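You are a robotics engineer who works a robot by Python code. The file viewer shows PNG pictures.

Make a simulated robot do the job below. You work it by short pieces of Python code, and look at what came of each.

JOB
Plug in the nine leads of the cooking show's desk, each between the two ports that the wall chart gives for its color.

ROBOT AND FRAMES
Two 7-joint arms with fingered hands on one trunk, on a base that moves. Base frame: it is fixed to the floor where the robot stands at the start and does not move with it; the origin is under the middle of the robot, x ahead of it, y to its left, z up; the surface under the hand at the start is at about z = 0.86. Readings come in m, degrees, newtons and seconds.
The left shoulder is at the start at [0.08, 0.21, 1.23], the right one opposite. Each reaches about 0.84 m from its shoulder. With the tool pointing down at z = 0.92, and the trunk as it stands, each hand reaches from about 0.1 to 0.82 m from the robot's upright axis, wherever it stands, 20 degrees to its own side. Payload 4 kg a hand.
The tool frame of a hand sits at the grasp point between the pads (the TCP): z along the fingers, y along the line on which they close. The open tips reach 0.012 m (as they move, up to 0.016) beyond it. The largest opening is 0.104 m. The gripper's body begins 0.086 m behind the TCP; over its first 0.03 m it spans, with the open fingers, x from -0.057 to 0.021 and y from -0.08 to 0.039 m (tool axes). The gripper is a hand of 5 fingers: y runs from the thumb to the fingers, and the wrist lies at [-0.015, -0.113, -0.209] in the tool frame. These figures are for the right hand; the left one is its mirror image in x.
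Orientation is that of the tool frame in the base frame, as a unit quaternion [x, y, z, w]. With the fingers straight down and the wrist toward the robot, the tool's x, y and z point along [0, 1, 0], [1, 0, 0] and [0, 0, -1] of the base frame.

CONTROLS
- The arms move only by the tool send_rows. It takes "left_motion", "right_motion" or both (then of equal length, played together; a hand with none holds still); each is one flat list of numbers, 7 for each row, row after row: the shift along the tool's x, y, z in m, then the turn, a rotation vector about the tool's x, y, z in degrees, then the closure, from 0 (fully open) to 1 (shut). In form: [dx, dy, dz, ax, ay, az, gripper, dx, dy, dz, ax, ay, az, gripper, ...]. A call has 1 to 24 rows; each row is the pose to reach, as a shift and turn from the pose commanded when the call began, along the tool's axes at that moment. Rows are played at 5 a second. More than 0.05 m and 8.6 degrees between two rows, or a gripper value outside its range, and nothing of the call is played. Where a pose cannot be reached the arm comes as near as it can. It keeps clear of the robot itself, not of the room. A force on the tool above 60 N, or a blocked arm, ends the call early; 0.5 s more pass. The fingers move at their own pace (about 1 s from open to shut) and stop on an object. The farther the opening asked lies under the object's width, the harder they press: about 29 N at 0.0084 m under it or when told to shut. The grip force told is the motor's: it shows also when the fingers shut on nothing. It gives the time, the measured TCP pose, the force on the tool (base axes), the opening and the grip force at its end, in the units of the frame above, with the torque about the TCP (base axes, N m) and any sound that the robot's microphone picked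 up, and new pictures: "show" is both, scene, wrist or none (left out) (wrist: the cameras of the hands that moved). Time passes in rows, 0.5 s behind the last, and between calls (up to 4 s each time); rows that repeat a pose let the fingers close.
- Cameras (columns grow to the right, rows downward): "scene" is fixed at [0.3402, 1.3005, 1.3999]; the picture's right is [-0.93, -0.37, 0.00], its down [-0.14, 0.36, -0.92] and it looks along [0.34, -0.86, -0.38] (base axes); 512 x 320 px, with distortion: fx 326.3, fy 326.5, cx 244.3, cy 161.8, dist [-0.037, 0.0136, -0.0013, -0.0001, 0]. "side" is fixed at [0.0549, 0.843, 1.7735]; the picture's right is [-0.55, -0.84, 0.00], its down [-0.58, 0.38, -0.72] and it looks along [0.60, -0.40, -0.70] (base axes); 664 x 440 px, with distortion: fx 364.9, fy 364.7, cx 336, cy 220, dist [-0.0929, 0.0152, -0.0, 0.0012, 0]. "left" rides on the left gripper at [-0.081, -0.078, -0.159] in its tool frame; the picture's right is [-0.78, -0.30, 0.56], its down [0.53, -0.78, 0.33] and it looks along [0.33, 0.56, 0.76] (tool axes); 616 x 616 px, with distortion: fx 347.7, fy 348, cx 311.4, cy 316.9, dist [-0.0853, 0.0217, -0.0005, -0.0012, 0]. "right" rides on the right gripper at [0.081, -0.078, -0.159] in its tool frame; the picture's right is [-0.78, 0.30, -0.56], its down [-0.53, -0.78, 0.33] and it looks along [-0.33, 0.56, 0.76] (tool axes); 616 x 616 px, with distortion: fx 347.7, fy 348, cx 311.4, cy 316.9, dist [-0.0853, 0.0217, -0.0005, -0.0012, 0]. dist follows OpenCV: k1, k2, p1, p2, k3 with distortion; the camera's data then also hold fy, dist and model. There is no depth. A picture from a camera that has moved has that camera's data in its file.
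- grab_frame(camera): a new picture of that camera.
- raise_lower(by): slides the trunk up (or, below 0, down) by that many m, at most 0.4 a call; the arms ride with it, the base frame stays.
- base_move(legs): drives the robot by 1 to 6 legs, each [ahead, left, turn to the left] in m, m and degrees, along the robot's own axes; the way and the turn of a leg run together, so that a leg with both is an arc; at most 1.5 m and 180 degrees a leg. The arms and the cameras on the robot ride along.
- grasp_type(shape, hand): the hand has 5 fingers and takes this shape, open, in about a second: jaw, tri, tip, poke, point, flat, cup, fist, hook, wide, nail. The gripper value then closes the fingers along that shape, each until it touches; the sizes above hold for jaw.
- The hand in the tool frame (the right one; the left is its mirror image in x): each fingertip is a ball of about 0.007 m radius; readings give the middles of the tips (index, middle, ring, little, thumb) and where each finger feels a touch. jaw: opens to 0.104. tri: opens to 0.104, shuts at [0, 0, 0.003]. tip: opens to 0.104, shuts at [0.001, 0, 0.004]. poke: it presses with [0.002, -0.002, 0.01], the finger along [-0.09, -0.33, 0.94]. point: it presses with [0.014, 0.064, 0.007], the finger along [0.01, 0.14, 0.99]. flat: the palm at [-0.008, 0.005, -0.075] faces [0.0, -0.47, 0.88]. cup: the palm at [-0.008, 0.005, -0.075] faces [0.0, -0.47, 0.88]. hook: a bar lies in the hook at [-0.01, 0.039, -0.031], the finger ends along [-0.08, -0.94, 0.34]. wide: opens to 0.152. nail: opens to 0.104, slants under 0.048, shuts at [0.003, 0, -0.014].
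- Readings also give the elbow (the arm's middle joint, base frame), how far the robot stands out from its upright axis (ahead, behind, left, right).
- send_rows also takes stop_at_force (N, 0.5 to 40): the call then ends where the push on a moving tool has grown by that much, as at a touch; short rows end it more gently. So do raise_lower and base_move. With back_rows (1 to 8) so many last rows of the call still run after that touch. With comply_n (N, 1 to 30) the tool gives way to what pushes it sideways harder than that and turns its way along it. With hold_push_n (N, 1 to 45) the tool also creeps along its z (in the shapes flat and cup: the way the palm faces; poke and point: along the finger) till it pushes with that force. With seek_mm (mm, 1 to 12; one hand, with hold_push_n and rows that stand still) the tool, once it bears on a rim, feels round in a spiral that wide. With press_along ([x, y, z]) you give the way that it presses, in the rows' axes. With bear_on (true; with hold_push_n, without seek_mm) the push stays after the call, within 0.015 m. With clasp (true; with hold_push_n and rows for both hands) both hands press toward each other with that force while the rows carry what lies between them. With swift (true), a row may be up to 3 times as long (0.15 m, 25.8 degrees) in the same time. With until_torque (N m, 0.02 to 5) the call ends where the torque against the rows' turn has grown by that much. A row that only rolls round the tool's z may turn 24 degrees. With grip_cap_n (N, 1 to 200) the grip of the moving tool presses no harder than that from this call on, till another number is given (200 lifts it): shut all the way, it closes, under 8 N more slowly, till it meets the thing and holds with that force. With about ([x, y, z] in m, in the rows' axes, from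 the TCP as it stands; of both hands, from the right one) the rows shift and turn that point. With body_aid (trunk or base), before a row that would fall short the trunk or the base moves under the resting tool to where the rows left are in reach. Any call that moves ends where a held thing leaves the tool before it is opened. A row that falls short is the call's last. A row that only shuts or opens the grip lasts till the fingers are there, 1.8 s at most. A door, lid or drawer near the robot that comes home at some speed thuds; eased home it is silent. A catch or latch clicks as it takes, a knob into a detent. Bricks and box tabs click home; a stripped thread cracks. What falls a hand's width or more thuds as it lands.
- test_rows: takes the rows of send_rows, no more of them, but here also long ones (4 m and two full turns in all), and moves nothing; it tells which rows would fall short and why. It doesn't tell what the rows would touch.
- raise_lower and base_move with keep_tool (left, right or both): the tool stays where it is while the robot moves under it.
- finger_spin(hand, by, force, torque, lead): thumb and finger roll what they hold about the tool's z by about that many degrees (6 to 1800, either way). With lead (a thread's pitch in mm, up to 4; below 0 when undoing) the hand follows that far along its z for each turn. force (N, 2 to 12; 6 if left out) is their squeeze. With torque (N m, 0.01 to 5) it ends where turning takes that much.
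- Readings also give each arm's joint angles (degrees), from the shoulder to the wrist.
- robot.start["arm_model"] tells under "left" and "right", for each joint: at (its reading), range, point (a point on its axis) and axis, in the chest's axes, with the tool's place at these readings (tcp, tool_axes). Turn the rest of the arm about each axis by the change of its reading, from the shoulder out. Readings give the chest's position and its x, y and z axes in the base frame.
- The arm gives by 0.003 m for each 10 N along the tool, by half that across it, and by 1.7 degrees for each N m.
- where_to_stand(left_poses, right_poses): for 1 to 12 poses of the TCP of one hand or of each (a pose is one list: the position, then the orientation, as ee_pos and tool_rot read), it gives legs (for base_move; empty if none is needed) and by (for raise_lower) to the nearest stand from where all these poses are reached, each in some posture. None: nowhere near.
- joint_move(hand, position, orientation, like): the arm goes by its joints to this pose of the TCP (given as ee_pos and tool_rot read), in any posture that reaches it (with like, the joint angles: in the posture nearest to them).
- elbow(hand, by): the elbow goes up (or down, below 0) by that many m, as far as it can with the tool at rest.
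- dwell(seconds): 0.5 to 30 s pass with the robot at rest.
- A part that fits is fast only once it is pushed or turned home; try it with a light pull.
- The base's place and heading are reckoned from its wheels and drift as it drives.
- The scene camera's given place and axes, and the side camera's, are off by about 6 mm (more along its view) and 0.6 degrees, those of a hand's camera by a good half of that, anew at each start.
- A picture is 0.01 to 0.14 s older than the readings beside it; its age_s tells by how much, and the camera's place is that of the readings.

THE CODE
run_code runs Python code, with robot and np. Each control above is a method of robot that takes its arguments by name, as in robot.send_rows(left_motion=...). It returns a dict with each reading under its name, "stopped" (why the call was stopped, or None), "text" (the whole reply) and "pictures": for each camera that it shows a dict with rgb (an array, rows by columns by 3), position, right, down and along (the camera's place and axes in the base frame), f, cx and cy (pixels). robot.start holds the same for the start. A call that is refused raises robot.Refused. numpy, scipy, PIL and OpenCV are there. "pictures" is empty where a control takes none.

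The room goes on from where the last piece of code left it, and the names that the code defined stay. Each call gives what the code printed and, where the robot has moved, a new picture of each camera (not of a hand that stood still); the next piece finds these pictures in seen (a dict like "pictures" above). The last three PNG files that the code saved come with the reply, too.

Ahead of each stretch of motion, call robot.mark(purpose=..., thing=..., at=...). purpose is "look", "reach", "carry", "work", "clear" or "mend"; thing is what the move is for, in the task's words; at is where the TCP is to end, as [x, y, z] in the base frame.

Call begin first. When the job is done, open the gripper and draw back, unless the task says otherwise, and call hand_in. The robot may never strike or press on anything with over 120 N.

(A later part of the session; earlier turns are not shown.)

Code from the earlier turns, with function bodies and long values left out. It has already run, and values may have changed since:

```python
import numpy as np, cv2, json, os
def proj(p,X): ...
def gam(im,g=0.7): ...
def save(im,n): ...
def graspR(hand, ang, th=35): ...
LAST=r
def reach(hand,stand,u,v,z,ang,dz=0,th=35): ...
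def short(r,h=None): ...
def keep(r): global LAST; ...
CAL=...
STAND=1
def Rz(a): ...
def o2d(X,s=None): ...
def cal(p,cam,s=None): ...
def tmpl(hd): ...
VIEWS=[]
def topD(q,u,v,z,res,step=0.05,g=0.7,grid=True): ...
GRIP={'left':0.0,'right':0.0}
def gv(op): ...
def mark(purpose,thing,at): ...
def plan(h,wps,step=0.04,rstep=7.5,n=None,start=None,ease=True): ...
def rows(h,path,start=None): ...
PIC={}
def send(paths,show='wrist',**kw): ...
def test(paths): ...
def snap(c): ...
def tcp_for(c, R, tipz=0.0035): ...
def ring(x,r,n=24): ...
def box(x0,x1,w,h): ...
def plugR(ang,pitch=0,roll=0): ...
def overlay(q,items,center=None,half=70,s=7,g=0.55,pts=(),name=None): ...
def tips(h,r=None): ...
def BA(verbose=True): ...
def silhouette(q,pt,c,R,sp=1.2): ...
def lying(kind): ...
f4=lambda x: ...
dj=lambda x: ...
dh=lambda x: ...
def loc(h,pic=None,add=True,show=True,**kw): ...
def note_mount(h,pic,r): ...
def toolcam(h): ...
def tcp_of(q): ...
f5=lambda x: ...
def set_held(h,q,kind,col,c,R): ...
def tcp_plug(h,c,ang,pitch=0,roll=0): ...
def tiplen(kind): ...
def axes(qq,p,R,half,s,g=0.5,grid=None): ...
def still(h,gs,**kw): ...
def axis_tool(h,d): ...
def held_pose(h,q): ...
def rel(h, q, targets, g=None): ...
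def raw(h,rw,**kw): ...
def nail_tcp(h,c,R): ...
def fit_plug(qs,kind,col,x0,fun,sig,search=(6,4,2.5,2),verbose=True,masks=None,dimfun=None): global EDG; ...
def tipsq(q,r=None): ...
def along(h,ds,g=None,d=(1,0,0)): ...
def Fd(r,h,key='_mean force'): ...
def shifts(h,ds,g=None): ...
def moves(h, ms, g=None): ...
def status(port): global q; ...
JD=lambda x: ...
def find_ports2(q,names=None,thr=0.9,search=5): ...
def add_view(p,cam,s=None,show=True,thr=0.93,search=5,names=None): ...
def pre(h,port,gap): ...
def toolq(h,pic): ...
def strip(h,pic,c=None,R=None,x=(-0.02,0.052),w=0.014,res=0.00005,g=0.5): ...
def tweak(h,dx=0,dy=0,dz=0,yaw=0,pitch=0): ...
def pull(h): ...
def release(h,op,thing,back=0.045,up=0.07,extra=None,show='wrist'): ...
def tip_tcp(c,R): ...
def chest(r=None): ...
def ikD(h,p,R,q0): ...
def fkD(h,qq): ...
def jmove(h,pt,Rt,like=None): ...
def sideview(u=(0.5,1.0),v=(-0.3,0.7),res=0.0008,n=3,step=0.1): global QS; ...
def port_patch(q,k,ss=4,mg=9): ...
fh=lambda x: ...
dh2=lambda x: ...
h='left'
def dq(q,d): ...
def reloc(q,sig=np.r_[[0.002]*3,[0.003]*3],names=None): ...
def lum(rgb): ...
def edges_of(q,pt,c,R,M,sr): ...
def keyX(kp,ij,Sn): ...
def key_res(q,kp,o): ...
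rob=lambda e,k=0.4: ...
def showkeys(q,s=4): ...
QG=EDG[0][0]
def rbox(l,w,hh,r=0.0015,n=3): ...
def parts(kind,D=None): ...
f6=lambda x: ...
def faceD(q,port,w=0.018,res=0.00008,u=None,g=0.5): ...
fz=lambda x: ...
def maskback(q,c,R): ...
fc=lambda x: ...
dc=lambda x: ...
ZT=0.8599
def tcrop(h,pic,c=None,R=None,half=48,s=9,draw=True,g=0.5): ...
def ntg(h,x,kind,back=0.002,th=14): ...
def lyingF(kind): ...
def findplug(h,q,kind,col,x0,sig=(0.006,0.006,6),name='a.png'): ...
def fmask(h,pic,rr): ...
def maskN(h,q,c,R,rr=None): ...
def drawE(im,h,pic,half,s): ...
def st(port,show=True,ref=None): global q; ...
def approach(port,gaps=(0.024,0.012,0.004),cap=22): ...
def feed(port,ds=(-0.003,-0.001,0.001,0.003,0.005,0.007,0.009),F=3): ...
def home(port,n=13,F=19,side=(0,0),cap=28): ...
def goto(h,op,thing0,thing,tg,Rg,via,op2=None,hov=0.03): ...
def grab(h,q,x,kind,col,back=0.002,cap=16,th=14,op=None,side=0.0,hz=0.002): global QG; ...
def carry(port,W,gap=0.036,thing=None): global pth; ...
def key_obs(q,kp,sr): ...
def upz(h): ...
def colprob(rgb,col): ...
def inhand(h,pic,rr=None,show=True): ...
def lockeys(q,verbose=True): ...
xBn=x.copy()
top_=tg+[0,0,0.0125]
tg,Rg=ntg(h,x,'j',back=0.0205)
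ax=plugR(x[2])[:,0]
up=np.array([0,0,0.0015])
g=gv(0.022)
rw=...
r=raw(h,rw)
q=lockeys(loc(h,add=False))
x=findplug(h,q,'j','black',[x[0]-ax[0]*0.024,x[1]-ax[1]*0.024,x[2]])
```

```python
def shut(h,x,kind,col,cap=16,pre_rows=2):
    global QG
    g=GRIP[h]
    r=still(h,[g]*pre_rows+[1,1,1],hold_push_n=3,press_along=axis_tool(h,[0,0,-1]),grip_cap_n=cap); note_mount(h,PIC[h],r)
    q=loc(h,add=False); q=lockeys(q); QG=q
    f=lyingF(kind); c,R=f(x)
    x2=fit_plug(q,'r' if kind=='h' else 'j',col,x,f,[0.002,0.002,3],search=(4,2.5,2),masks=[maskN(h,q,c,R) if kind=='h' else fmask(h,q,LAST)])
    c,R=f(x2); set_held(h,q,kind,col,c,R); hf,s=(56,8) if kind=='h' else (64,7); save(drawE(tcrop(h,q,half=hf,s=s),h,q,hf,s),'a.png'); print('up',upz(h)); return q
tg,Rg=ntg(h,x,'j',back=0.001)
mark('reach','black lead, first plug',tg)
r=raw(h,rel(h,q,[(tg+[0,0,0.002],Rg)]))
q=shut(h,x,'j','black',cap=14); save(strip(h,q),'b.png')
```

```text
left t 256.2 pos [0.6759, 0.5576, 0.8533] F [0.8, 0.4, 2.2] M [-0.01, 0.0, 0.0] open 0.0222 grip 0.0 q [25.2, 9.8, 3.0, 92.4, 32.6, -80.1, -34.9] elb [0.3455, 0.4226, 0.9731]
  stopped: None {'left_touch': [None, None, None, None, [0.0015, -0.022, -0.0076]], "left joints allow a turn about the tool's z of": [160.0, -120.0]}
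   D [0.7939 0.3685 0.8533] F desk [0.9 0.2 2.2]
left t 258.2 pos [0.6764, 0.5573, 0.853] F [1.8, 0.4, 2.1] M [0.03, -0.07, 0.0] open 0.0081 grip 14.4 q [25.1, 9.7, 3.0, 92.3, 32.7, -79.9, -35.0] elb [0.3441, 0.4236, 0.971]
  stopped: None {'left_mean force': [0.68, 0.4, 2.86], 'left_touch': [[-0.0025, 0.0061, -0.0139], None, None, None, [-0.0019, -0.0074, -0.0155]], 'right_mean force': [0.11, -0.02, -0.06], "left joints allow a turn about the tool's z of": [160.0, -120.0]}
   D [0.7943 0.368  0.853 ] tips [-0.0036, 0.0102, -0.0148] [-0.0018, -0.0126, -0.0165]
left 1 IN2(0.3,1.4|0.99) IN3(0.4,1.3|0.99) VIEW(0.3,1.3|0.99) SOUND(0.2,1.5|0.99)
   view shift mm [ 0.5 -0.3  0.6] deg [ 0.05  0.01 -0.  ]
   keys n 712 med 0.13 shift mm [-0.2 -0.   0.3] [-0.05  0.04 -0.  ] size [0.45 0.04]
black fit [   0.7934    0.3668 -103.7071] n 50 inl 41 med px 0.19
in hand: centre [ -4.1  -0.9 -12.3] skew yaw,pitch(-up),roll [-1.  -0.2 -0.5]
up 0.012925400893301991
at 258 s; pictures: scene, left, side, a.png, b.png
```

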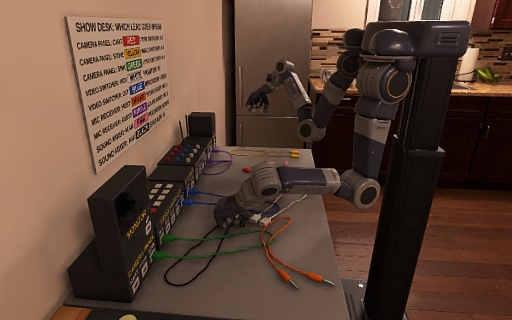

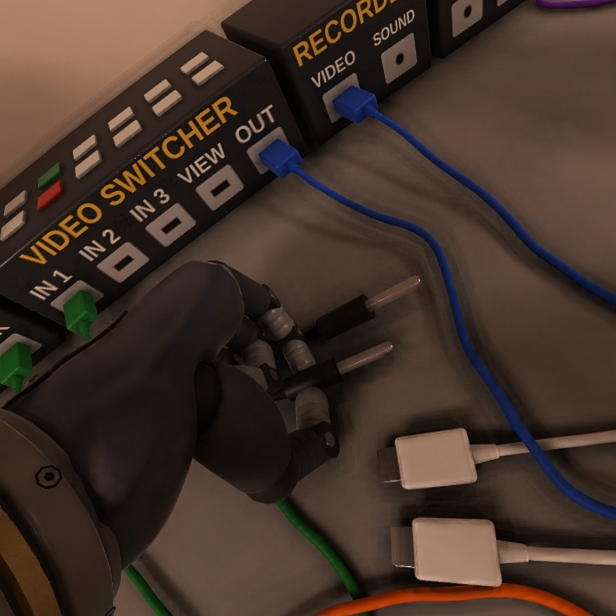

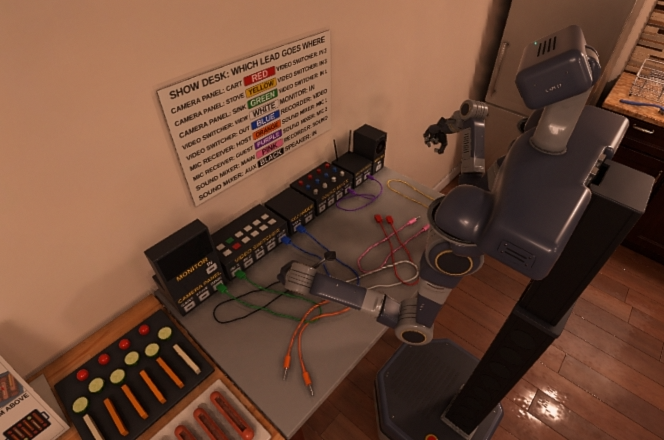

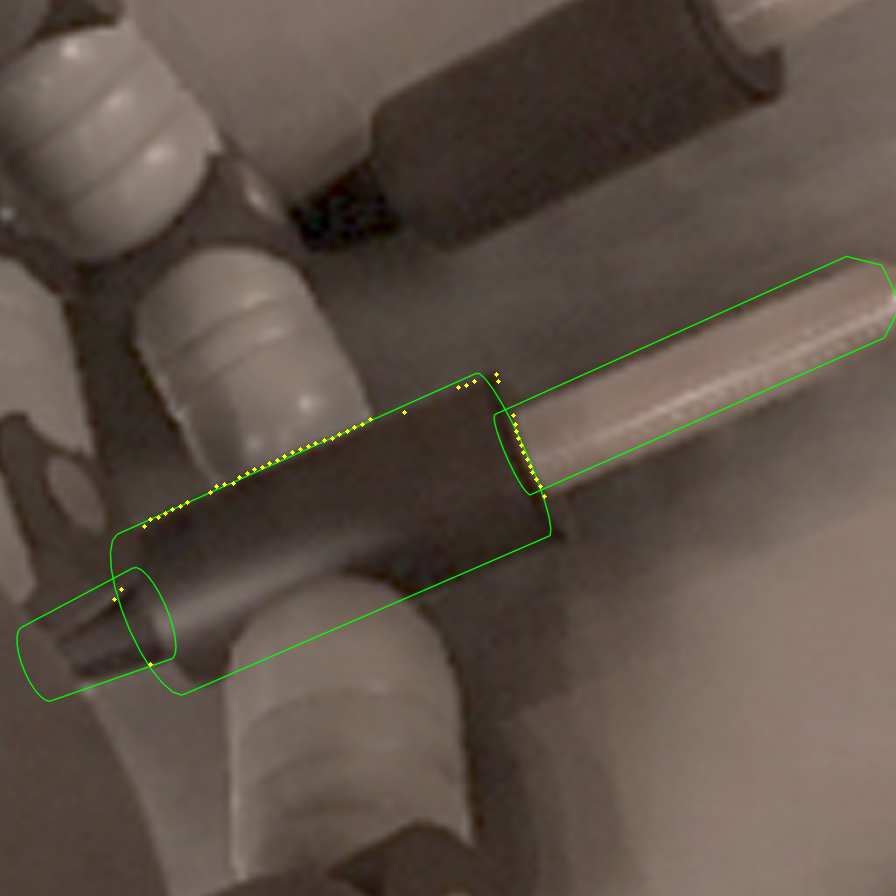

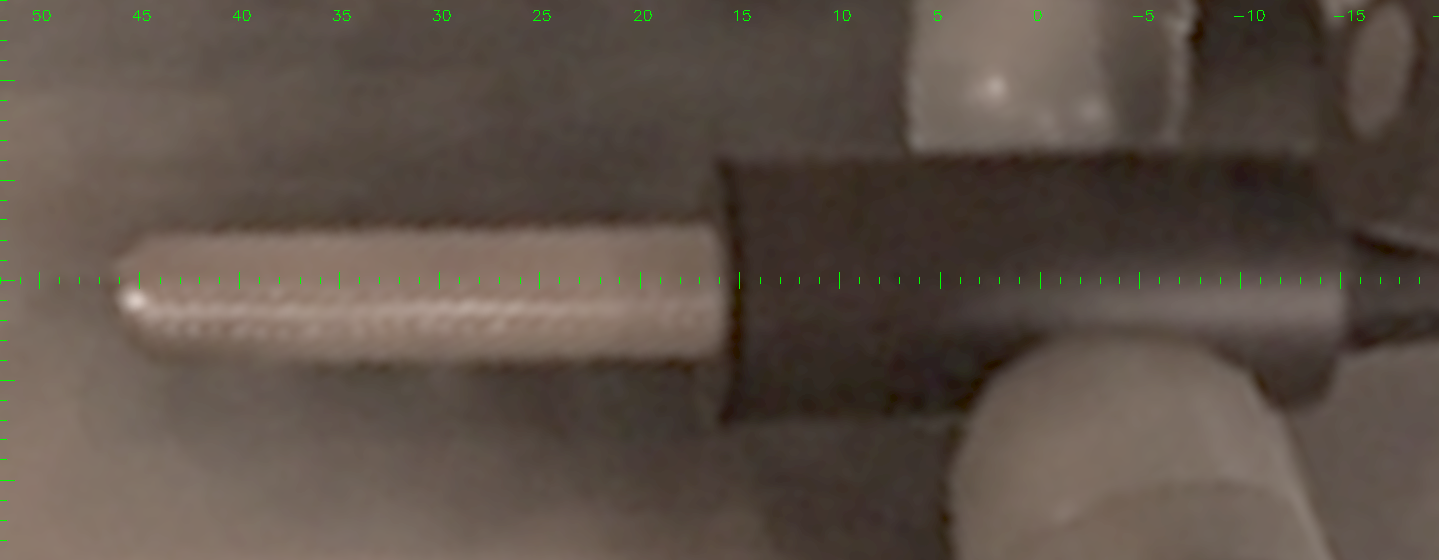

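```python
tweak(h,dx=0.0008,dy=-0.0002,yaw=-1.1)
c,Rp=held_pose(h,q)
W=[(c+[-0.002,-0.008,0.028],-103,0),([0.80,0.22,0.98],-97,15),([0.80,0.0,1.10],-85,35),([0.775,-0.27,1.24],-70,50)]
pL=plan(h,[tcp_plug(h,np.array(w[0],float),w[1],w[2])+(1,) for w in W])
pR=plan('right',[(np.array([0.63,-0.52,1.03]),graspR('right',60,14),GRIP['right'])],n=12)
pR=pR+[pR[-1]]*(len(pL)-len(pR)); print(len(pL)); test({'left':pL,'right':pR})
print(LAST['trunk travel left (down, up)'],o2d(np.array(LAST['robot x, y, heading'][:2]+[0])),LAST['robot x, y, heading'][2]-np.degrees(CAL['stand'][1][2]))
print([reach('left',(0.35,0.05,0),0.92,0.052,0.87,0,dz=dz,th=14) for dz in (0.04,0.02,0,-0.03)],[reach('left',(0.35,0.05,0),0.95,0.052,0.87,0,dz=dz,th=14) for dz in (0.04,0.02,0,-0.03)],[reach('left',(0.35,0.05,0),0.87,0.052,0.87,0,dz=dz,th=14) for dz in (0.04,0.02,0,-0.03)])
```

```text
21
every row is in reach
left fingertips at the last pose, as now bent (base frame): [[0.83, -0.054, 1.24], [0.795, -0.029, 1.248], [0.784, -0.021, 1.236], [0.777, -0.013, 1.229], [0.81, -0.066, 1.241]]
right fingertips at the last pose, as now bent (base frame): [[0.767, -0.348, 1.045], [0.74, -0.36, 1.076], [0.731, -0.376, 1.079], [0.727, -0.388, 1.083], [0.728, -0.338, 1.046]]
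[-0.645, 0.195] [0.3298 0.1025 0.    ] -0.7553788318316155
[22, 21, 19, 18] [9, 16, 20, 18] [20, 19, 19, 19]
at 258 s; pictures: scene, side
```

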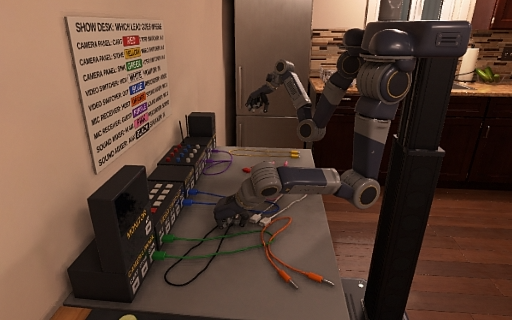

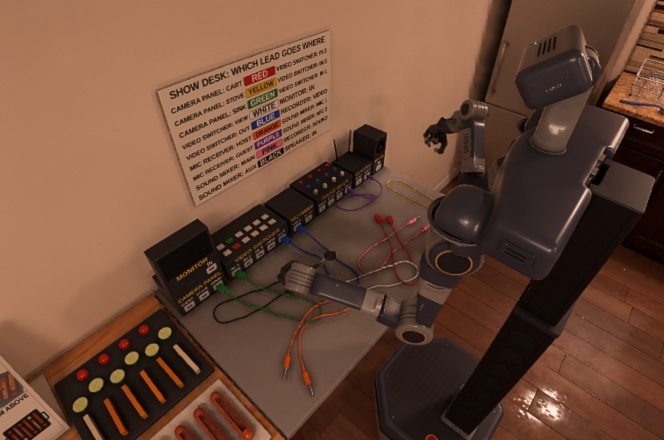

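```python
mark('carry','black lead, first plug to AUX',tcp_plug(h,pre(h,'AUX',0.04),0)[0])
r=send({'left':pL,'right':pR}); note_mount(h,PIC[h],r); note_mount('right',PIC['right'],r)
save(sideview(),'a.png')
```

```text
left t 263.6 pos [0.8282, -0.0703, 1.2321] F [-0.1, 1.1, -0.2] M [-0.03, -0.01, -0.02] open 0.0066 grip 9.1 q [-54.6, 65.0, -21.5, 64.5, -24.3, -74.2, 115.9] elb [0.5253, 0.2386, 1.1266]
  stopped: None {'left_touch': [[-0.0021, 0.0057, -0.0131], None, None, None, [-0.0011, -0.0088, -0.0144]], "left joints allow a turn about the tool's z of": [220.0, -100.0], "right joints allow a turn about the tool's z of": [160.0, -80.0]}
   D [ 0.779  -0.2775  1.2321] err mm [-0.1  0.3  1.9] deg [-0.5 -0.1  0. ] rows 21
right t 263.6 pos [0.7477, -0.3423, 1.0305] F [-0.3, 0.2, -0.4] M [-0.03, -0.01, 0.01] open 0.0243 grip 0.1 q [53.6, 48.4, 35.5, 83.6, 11.9, -111.4, -42.6] elb [0.5975, -0.1312, 1.0581]
  stopped: None {'left_touch': [[-0.0021, 0.0057, -0.0131], None, None, None, [-0.0011, -0.0088, -0.0144]], "left joints allow a turn about the tool's z of": [220.0, -100.0], "right joints allow a turn about the tool's z of": [160.0, -80.0]}
   D [ 0.631  -0.5195  1.0305] err mm [1.  0.5 0.5] deg [0.1 0.1 0.3] rows 21
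at 264 s; pictures: scene, right, left, side, a.png
```

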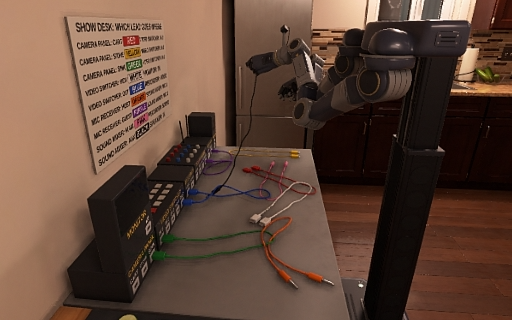

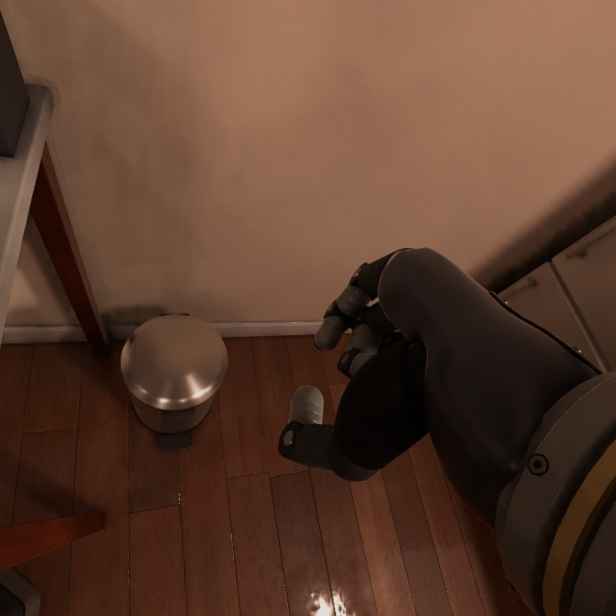

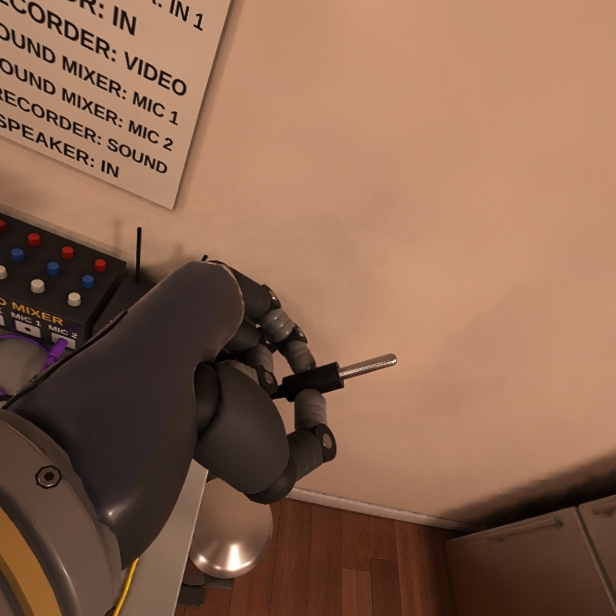

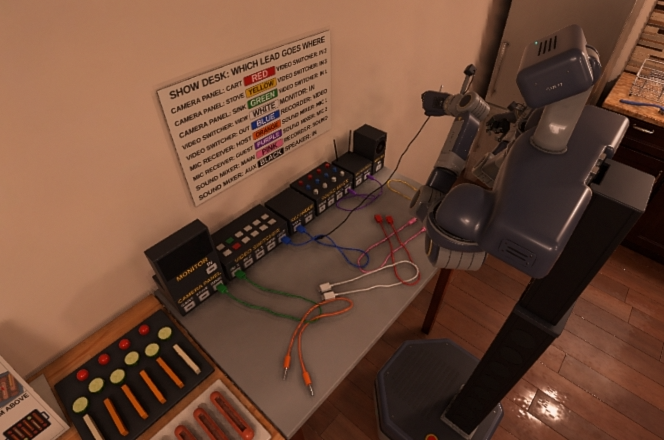

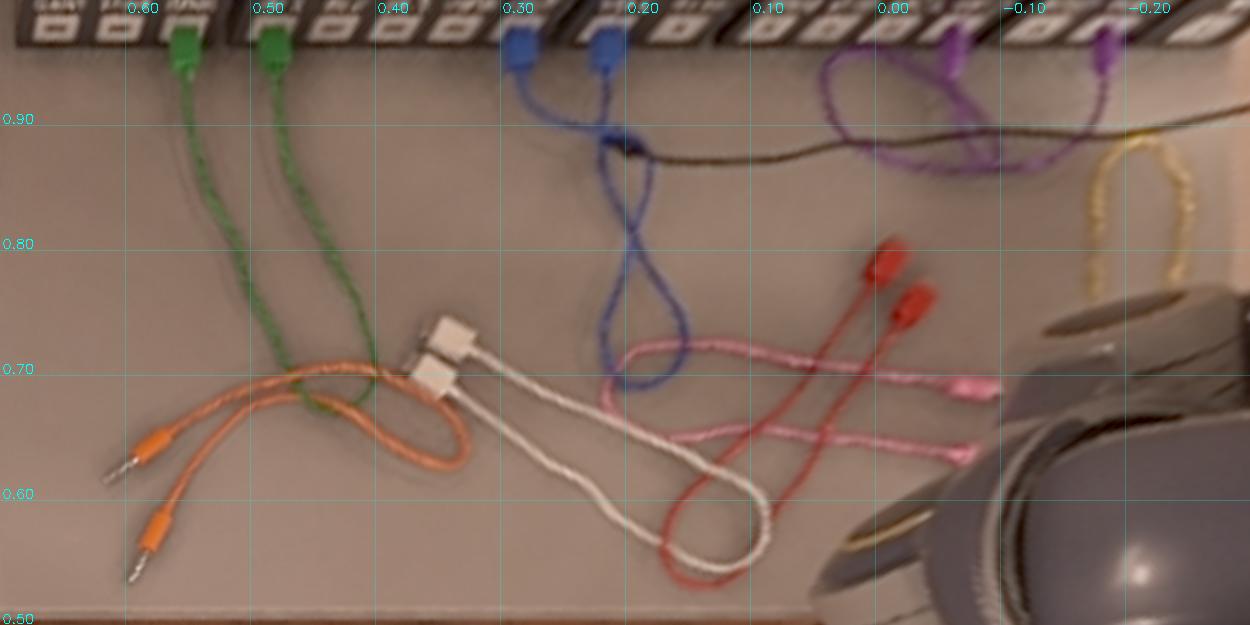

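```python
def avgpic(cam,n=4):
    S=[robot.grab_frame(camera=cam)['pictures'][cam] for i in range(n)]; a=dict(S[0]); a['rgb']=np.mean([s['rgb'] for s in S],0).astype(np.uint8); return cal(a,cam)
def zoom2(X,half=32,s=12,name='a.png',pts=()):
    import io,contextlib
    with contextlib.redirect_stdout(io.StringIO()):
        ims=[overlay(avgpic(c_),[],center=np.array(X,float),half=half,s=s,g=0.5,pts=pts) for c_ in ('scene','side')]
    save(np.hstack(ims),name)
zoom2([0.87,0.21,0.88])
save(strip(h,PIC[h]),'b.png')
```

```text
at 264 s; pictures: a.png, b.png
```

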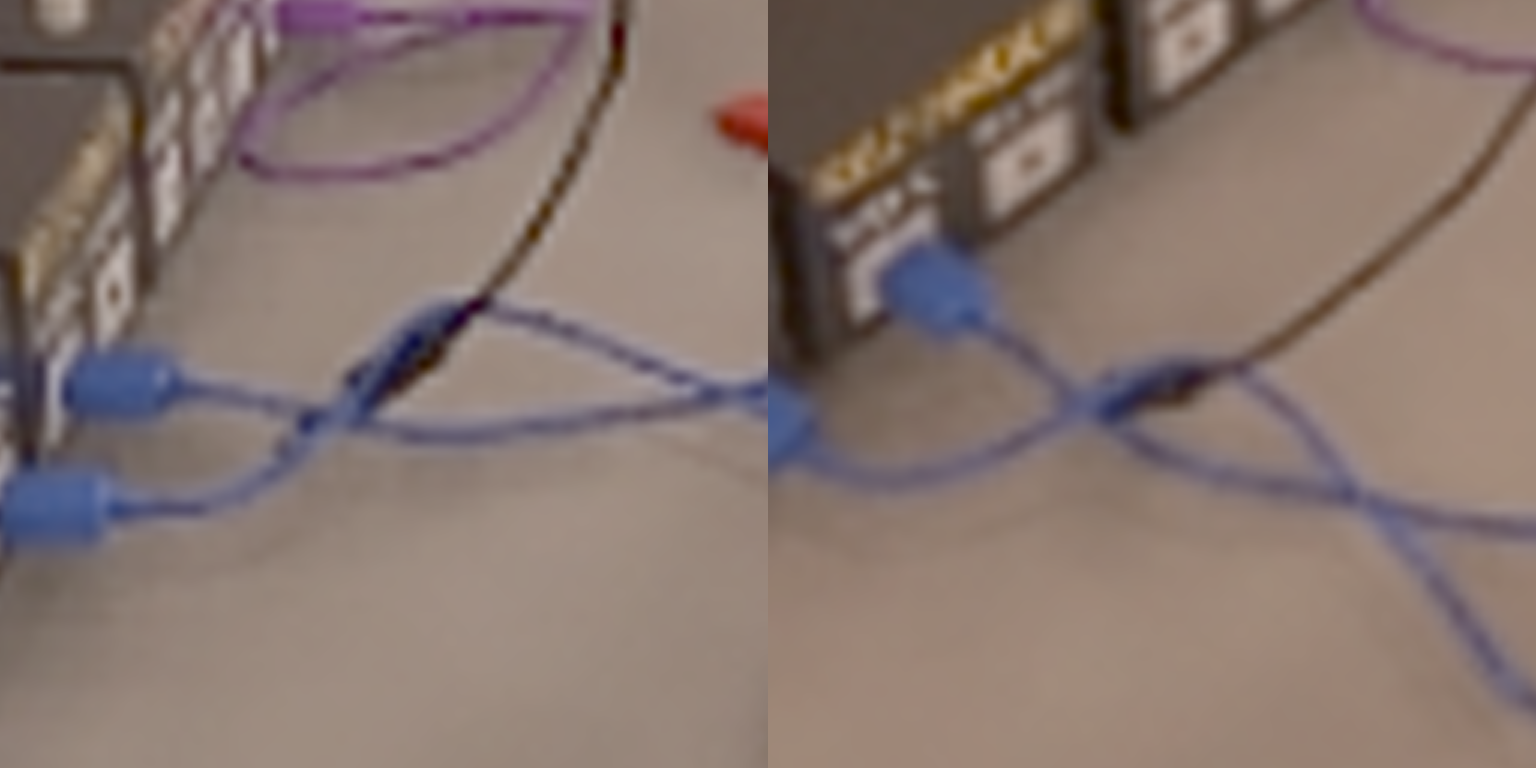

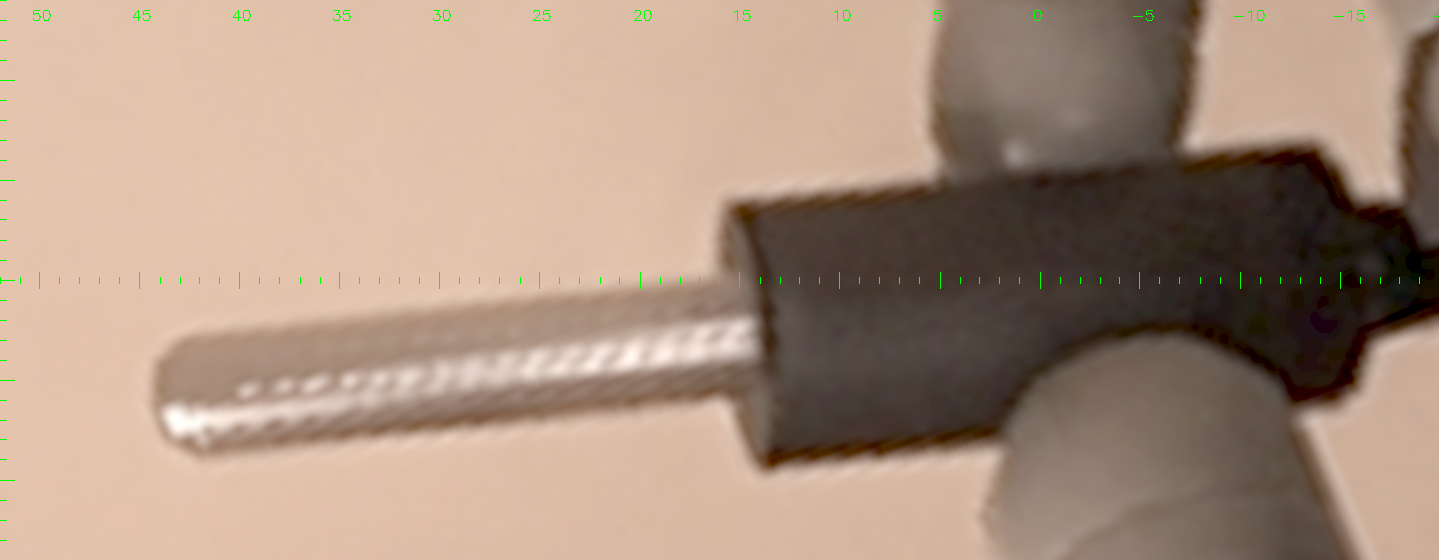

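```python
def bmove(du,dv,dh=0.0):
    global STAND
    hd=np.radians(LAST['robot x, y, heading'][2])-CAL['stand'][STAND][2]; d=Rz(-hd-np.radians(dh)/2)@np.array([du,dv,0])
    r=keep(robot.base_move(legs=[[float(d[0]),float(d[1]),float(dh)]])); short(r)
    n=max(CAL['stand'])+1; CAL['stand'][n]=CAL['stand'][STAND].copy(); STAND=n
    print('base at',o2d(np.array(r['robot x, y, heading'][:2]+[0])),r['robot x, y, heading'][2]-np.degrees(CAL['stand'][STAND][2])); return r
r=bmove(0.02,-0.055)
zoom2([0.85,0.17,0.89]); save(sideview(),'b.png')
```

```text
left t 265.8 pos [0.8609, -0.1191, 1.2312] F [-0.2, 0.3, 0.2] M [0.0, -0.01, -0.01] open 0.0066 grip 9.1 q [-54.7, 65.0, -21.5, 64.5, -24.3, -74.4, 115.7] elb [0.5582, 0.1883, 1.1266]
right t 265.8 pos [0.7814, -0.3916, 1.0304] F [0.1, 0.2, -0.2] M [-0.04, -0.01, 0.0] open 0.0243 grip 0.1 q [53.6, 48.4, 35.4, 83.7, 11.9, -111.5, -42.6] elb [0.6293, -0.1791, 1.0592]
  stopped: None {'left_touch': [[-0.0029, 0.006, -0.0132], None, None, None, [-0.0029, -0.0082, -0.0147]]}
base at [0.349  0.0472 0.    ] -0.5553788318316144
at 267 s; pictures: scene, right, left, side, a.png, b.png
```

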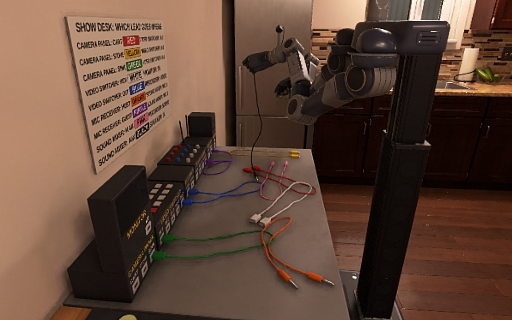

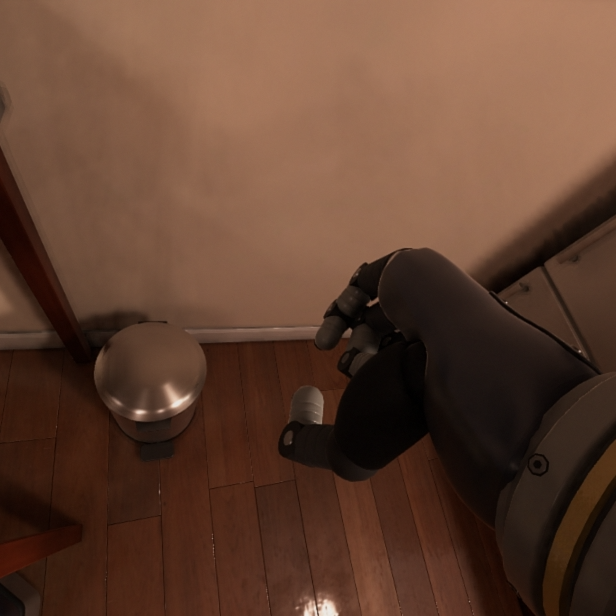

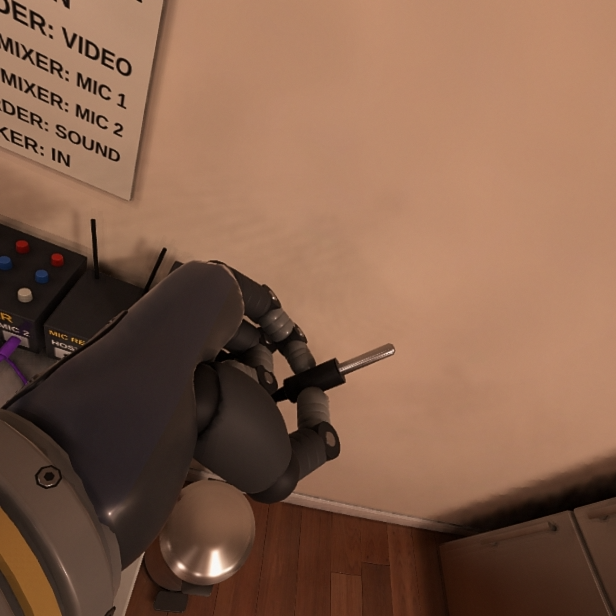

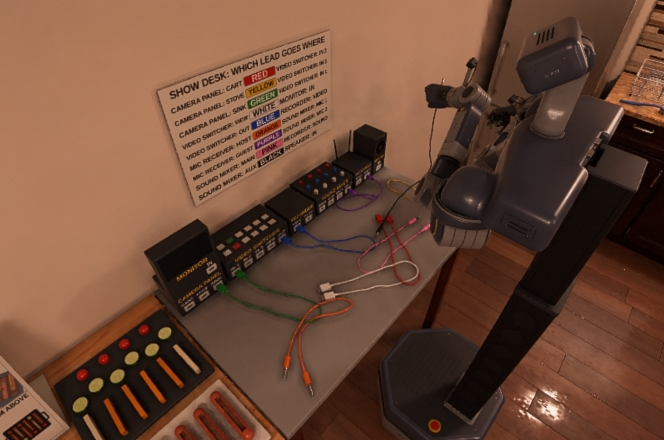

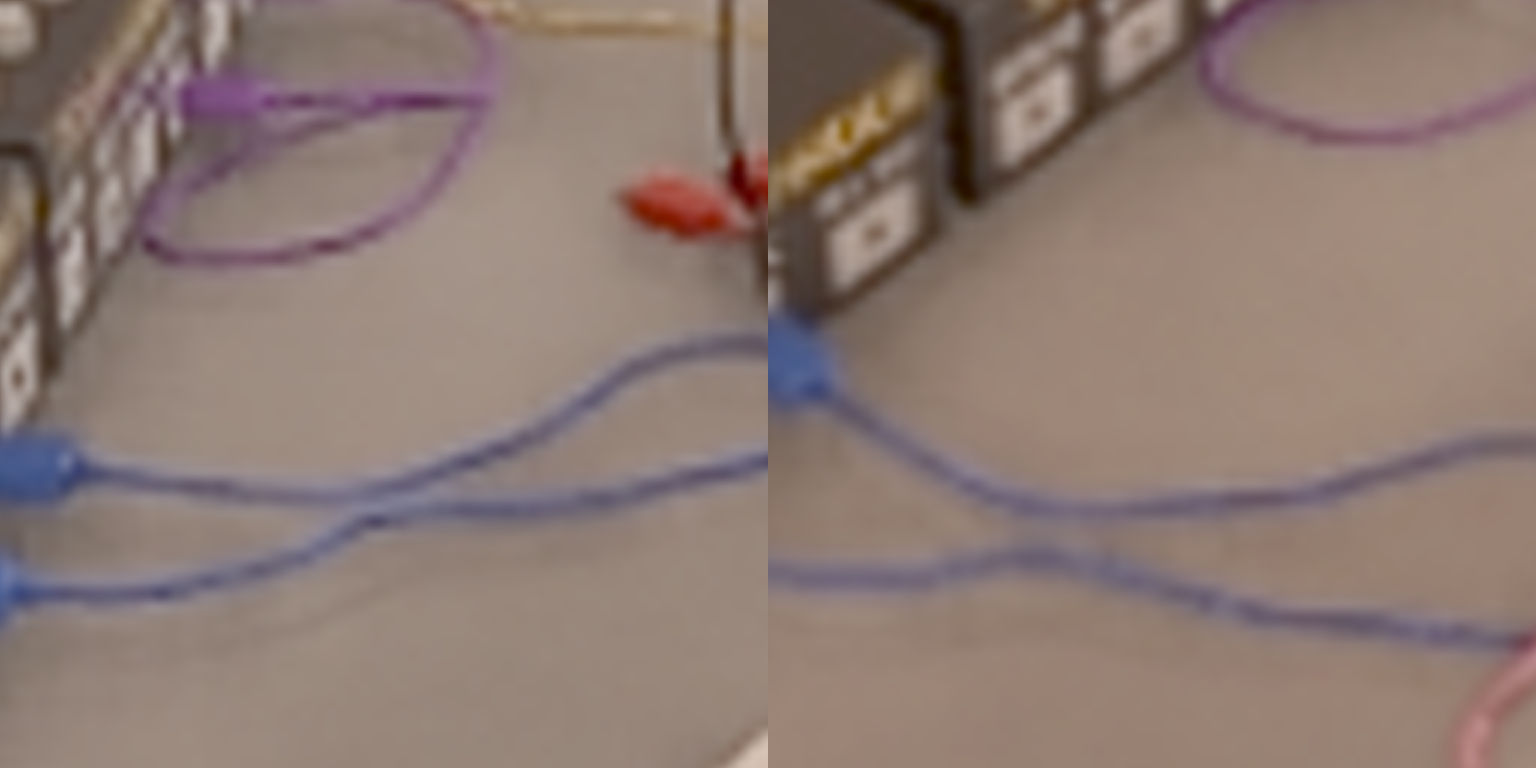

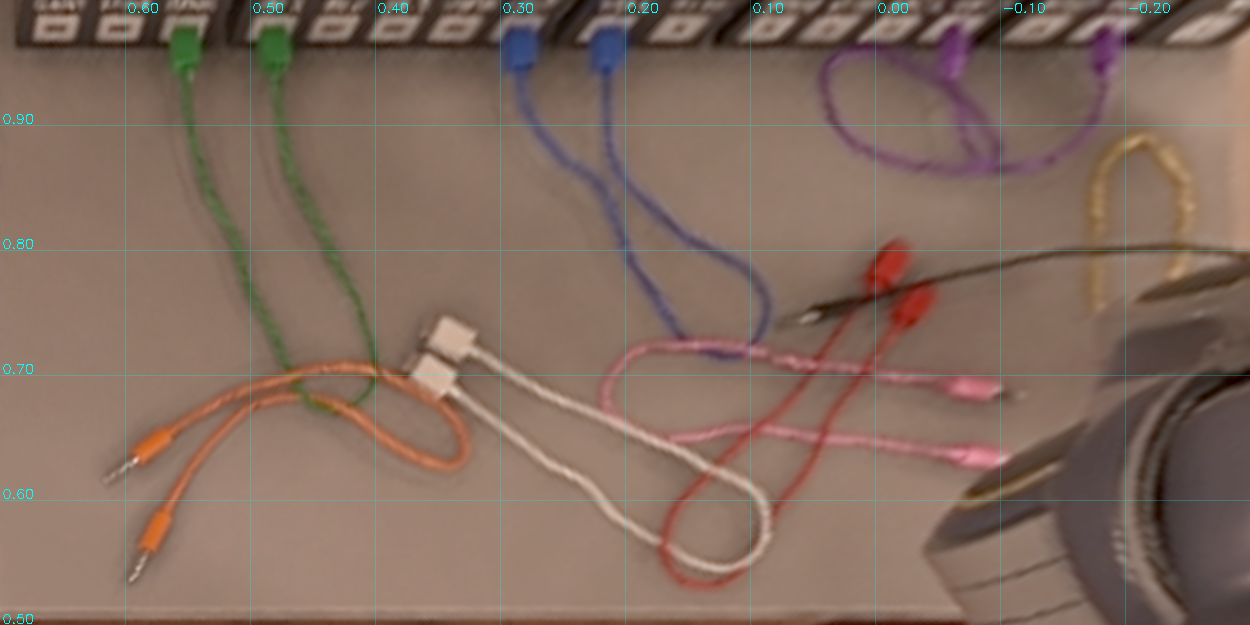

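```python
zoom2([0.76,0.02,0.89],half=32,s=12)
for c_ in ('scene','side'):
    qq=cal(PIC.get(c_) or snap(c_),c_); print(c_,proj(qq,np.array([0.76,0.02,0.89])).astype(int)-32)
```

```text
scene [220 136]
side [348 188]
at 267 s; pictures: a.png
```

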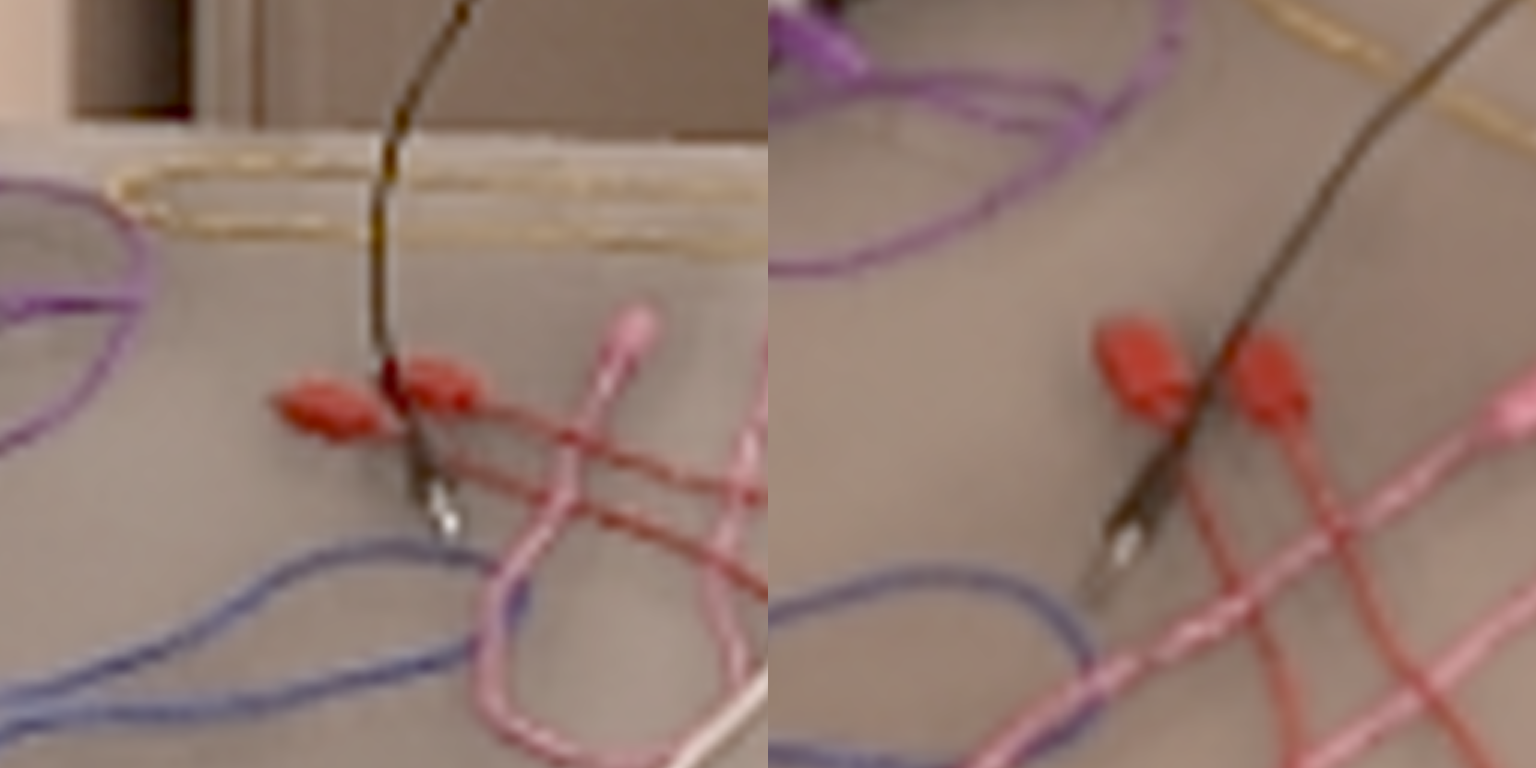

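```python
W=[([0.83,-0.33,1.40],-62,70)]
pL=plan(h,[tcp_plug(h,np.array(w[0],float),w[1],w[2])+(1,) for w in W],step=0.025)
W2=[([0.87,-0.30,1.24],-55,60),([0.915,-0.17,1.10],-35,48),([0.92,-0.02,1.0],-10,35),([0.895,0.048,0.925],0,10),(pre(h,'AUX',0.04),0,0)]
p2=plan(h,[tcp_plug(h,np.array(w[0],float),w[1],w[2])+(1,) for w in W2],start=pL[-1][:2]); print(len(pL),len(p2))
test({h:pL[-1:]+p2}); r=send({h:pL}); zoom2([0.77,-0.07,0.89],half=32,s=12); save(sideview(),'b.png')
```

```text
8 20
every row is in reach
left fingertips at the last pose, as now bent (base frame): [[0.835, 0.286, 0.885], [0.818, 0.268, 0.927], [0.801, 0.259, 0.929], [0.79, 0.256, 0.931], [0.842, 0.264, 0.887]]
left t 268.8 pos [0.8993, -0.1142, 1.3938] F [-0.7, -0.1, -0.4] M [0.01, -0.02, 0.01] open 0.0067 grip 9.0 q [-56.6, 81.0, -20.1, 51.3, -34.8, -66.5, 130.8] elb [0.5742, 0.1618, 1.2041]
  stopped: None {'left_touch': [[-0.0041, 0.0061, -0.0132], None, None, None, [-0.0014, -0.0073, -0.014]], "left joints allow a turn about the tool's z of": [90.0, -50.0]}
   D [ 0.8363 -0.3382  1.3938] err mm [-0.1  1.4  0. ] deg [-0.  -0.1 -0.2] rows 8
at 269 s; pictures: scene, left, side, a.png, b.png
```

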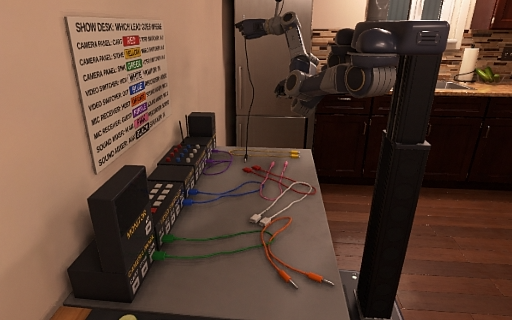

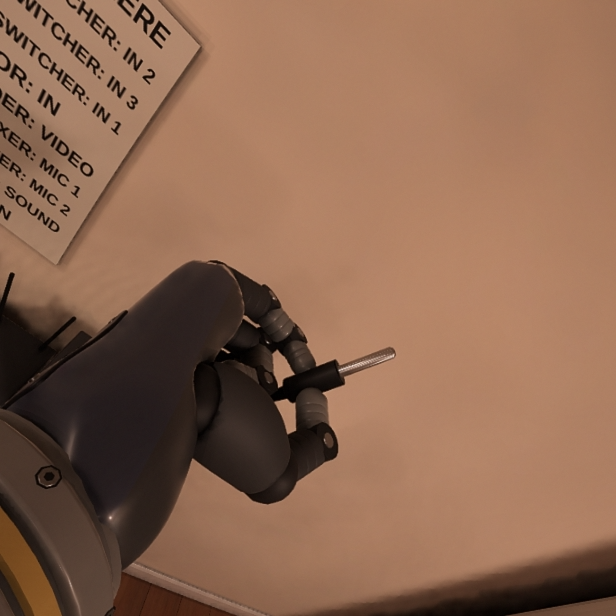

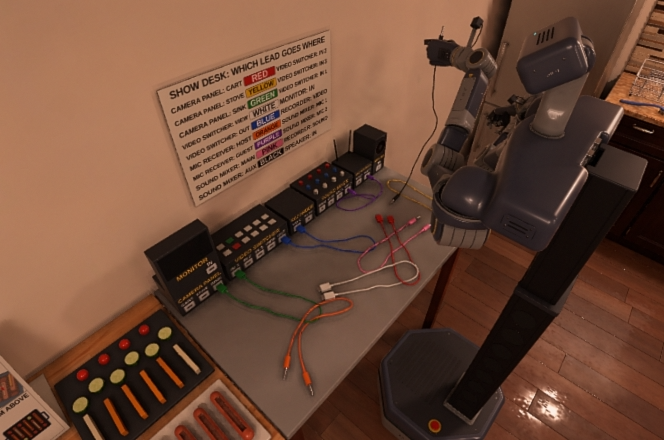

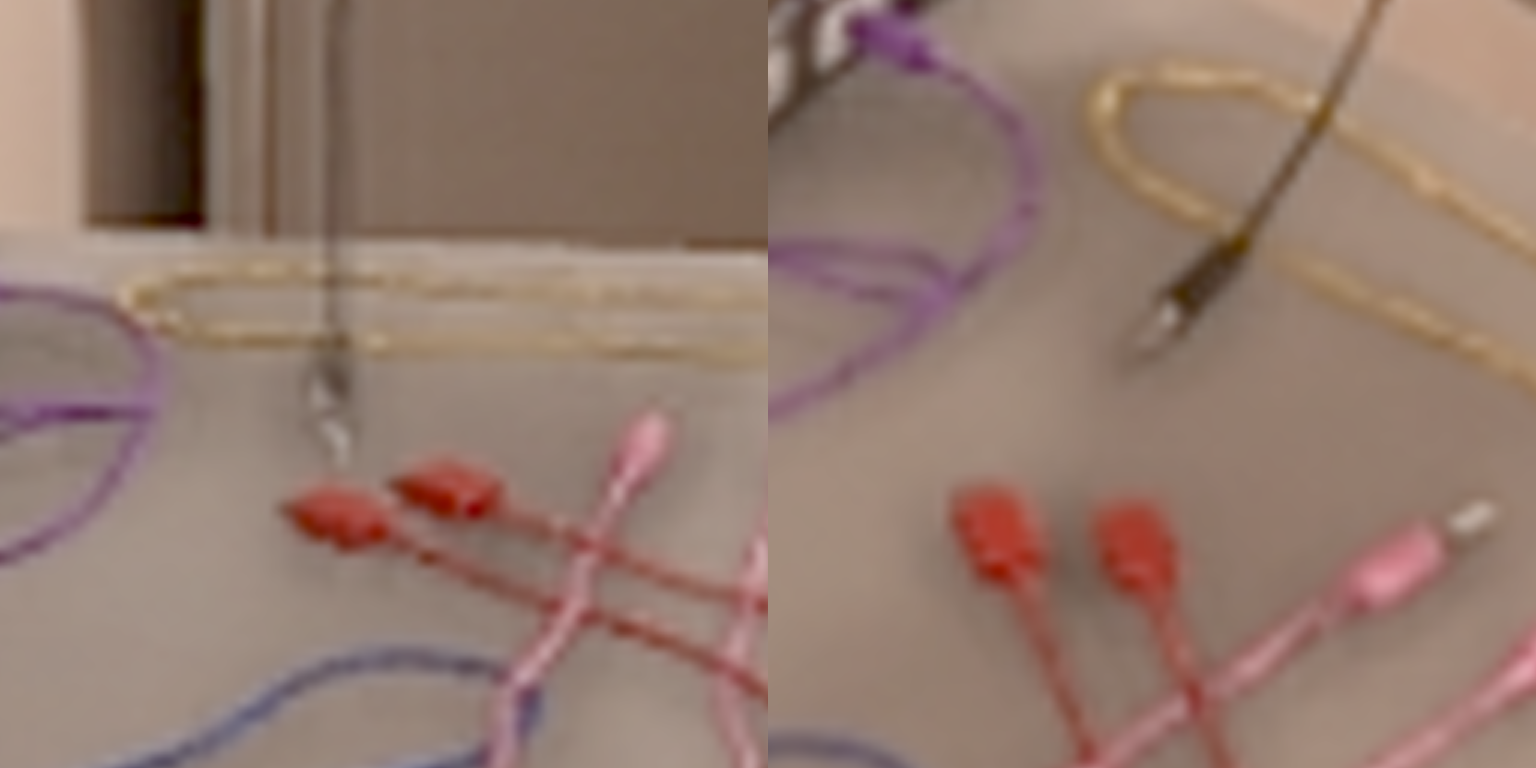

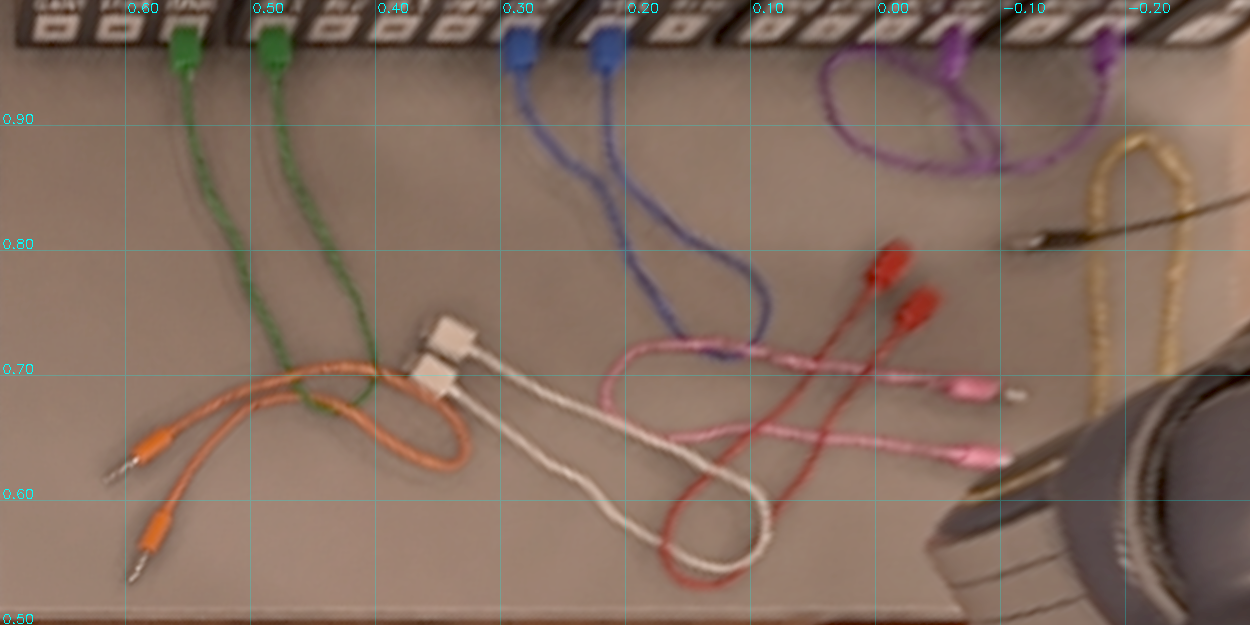

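```python
W2=[([0.865,-0.295,1.27],-56,62),([0.915,-0.16,1.12],-35,48),([0.92,-0.01,1.01],-10,35),([0.897,0.05,0.93],0,10),(pre(h,'AUX',0.04),0,0)]
p2=plan(h,[tcp_plug(h,np.array(w[0],float),w[1],w[2])+(1,) for w in W2])
r=send({h:p2}); note_mount(h,PIC[h],r)
v_=add_view(PIC[h],h,search=12); BA(); VIEWS.pop()
st('AUX',ref=QG); save(sideview(),'b.png'); save(np.vstack([strip(h,QG),strip(h,q)]),'c.png')
```

```text
left t 274.0 pos [0.8351, 0.2758, 0.8709] F [0.3, 0.4, 0.3] M [-0.03, 0.05, 0.04] open 0.007 grip 6.8 q [-37.0, 45.4, -4.8, 45.7, -33.6, -107.0, 132.0] elb [0.5393, 0.2824, 1.0435]
  stopped: None {'left_touch': [[-0.0026, 0.0067, -0.0133], None, None, None, [-0.0021, -0.0081, -0.0143]], "left joints allow a turn about the tool's z of": [300.0, -50.0]}
   D [0.8749 0.0551 0.8709] err mm [-2.1  2.   0.6] deg [ 0.3 -0.   0.1] rows 20
left 2 SOUND(-1.6,0.3|0.97) MAIN(-1.6,0.3|0.96) AUX(-1.6,0.4|0.98) MIC1(-1.6,0.6|0.97)
left mount mm [-0.5 -2.8  0.4] deg [ 0.03 -0.   -0.18] sd [0.4 0.4 0.7] [0.04 0.04 0.05]
right mount mm [ 0.5  3.  -5.2] deg [0.09 0.28 0.35] sd [0.3 0.4 0.7] [0.06 0.04 0.05]
stand 2 [ 0.0036 -0.0046] 15.02 sd [0.0011 0.002  0.0019] port z 0.883 0.0008 MON z 0.9628
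rms px [0.08, 0.02, 0.04, 0.04, 0.09, 0.04, 0.05, 0.02] view d mm [0.9, 1.1, 1.0, 1.0, 1.1, 0.7, 0.7, 0.4]
left 2 SOUND(0.1,-0.4|0.96) MAIN(0.3,0.1|0.96) AUX(0.2,-0.5|0.98) MIC1(0.4,0.1|0.97)
   view shift mm [-0.   0.1 -0.3] deg [-0.02 -0.01 -0.01]
  depth,v,z [-40.9   1.1   0.6] ypr [ 0.2 -0.1  0.2] F,M (array([0.39, 0.31, 0.3 ]), array([-0.016,  0.056,  0.04 ])) heard None tips [-0.0037, 0.0103, -0.0133] [-0.0021, -0.0136, -0.0151]
at 274 s; pictures: scene, left, side, a.png, b.png, c.png
```

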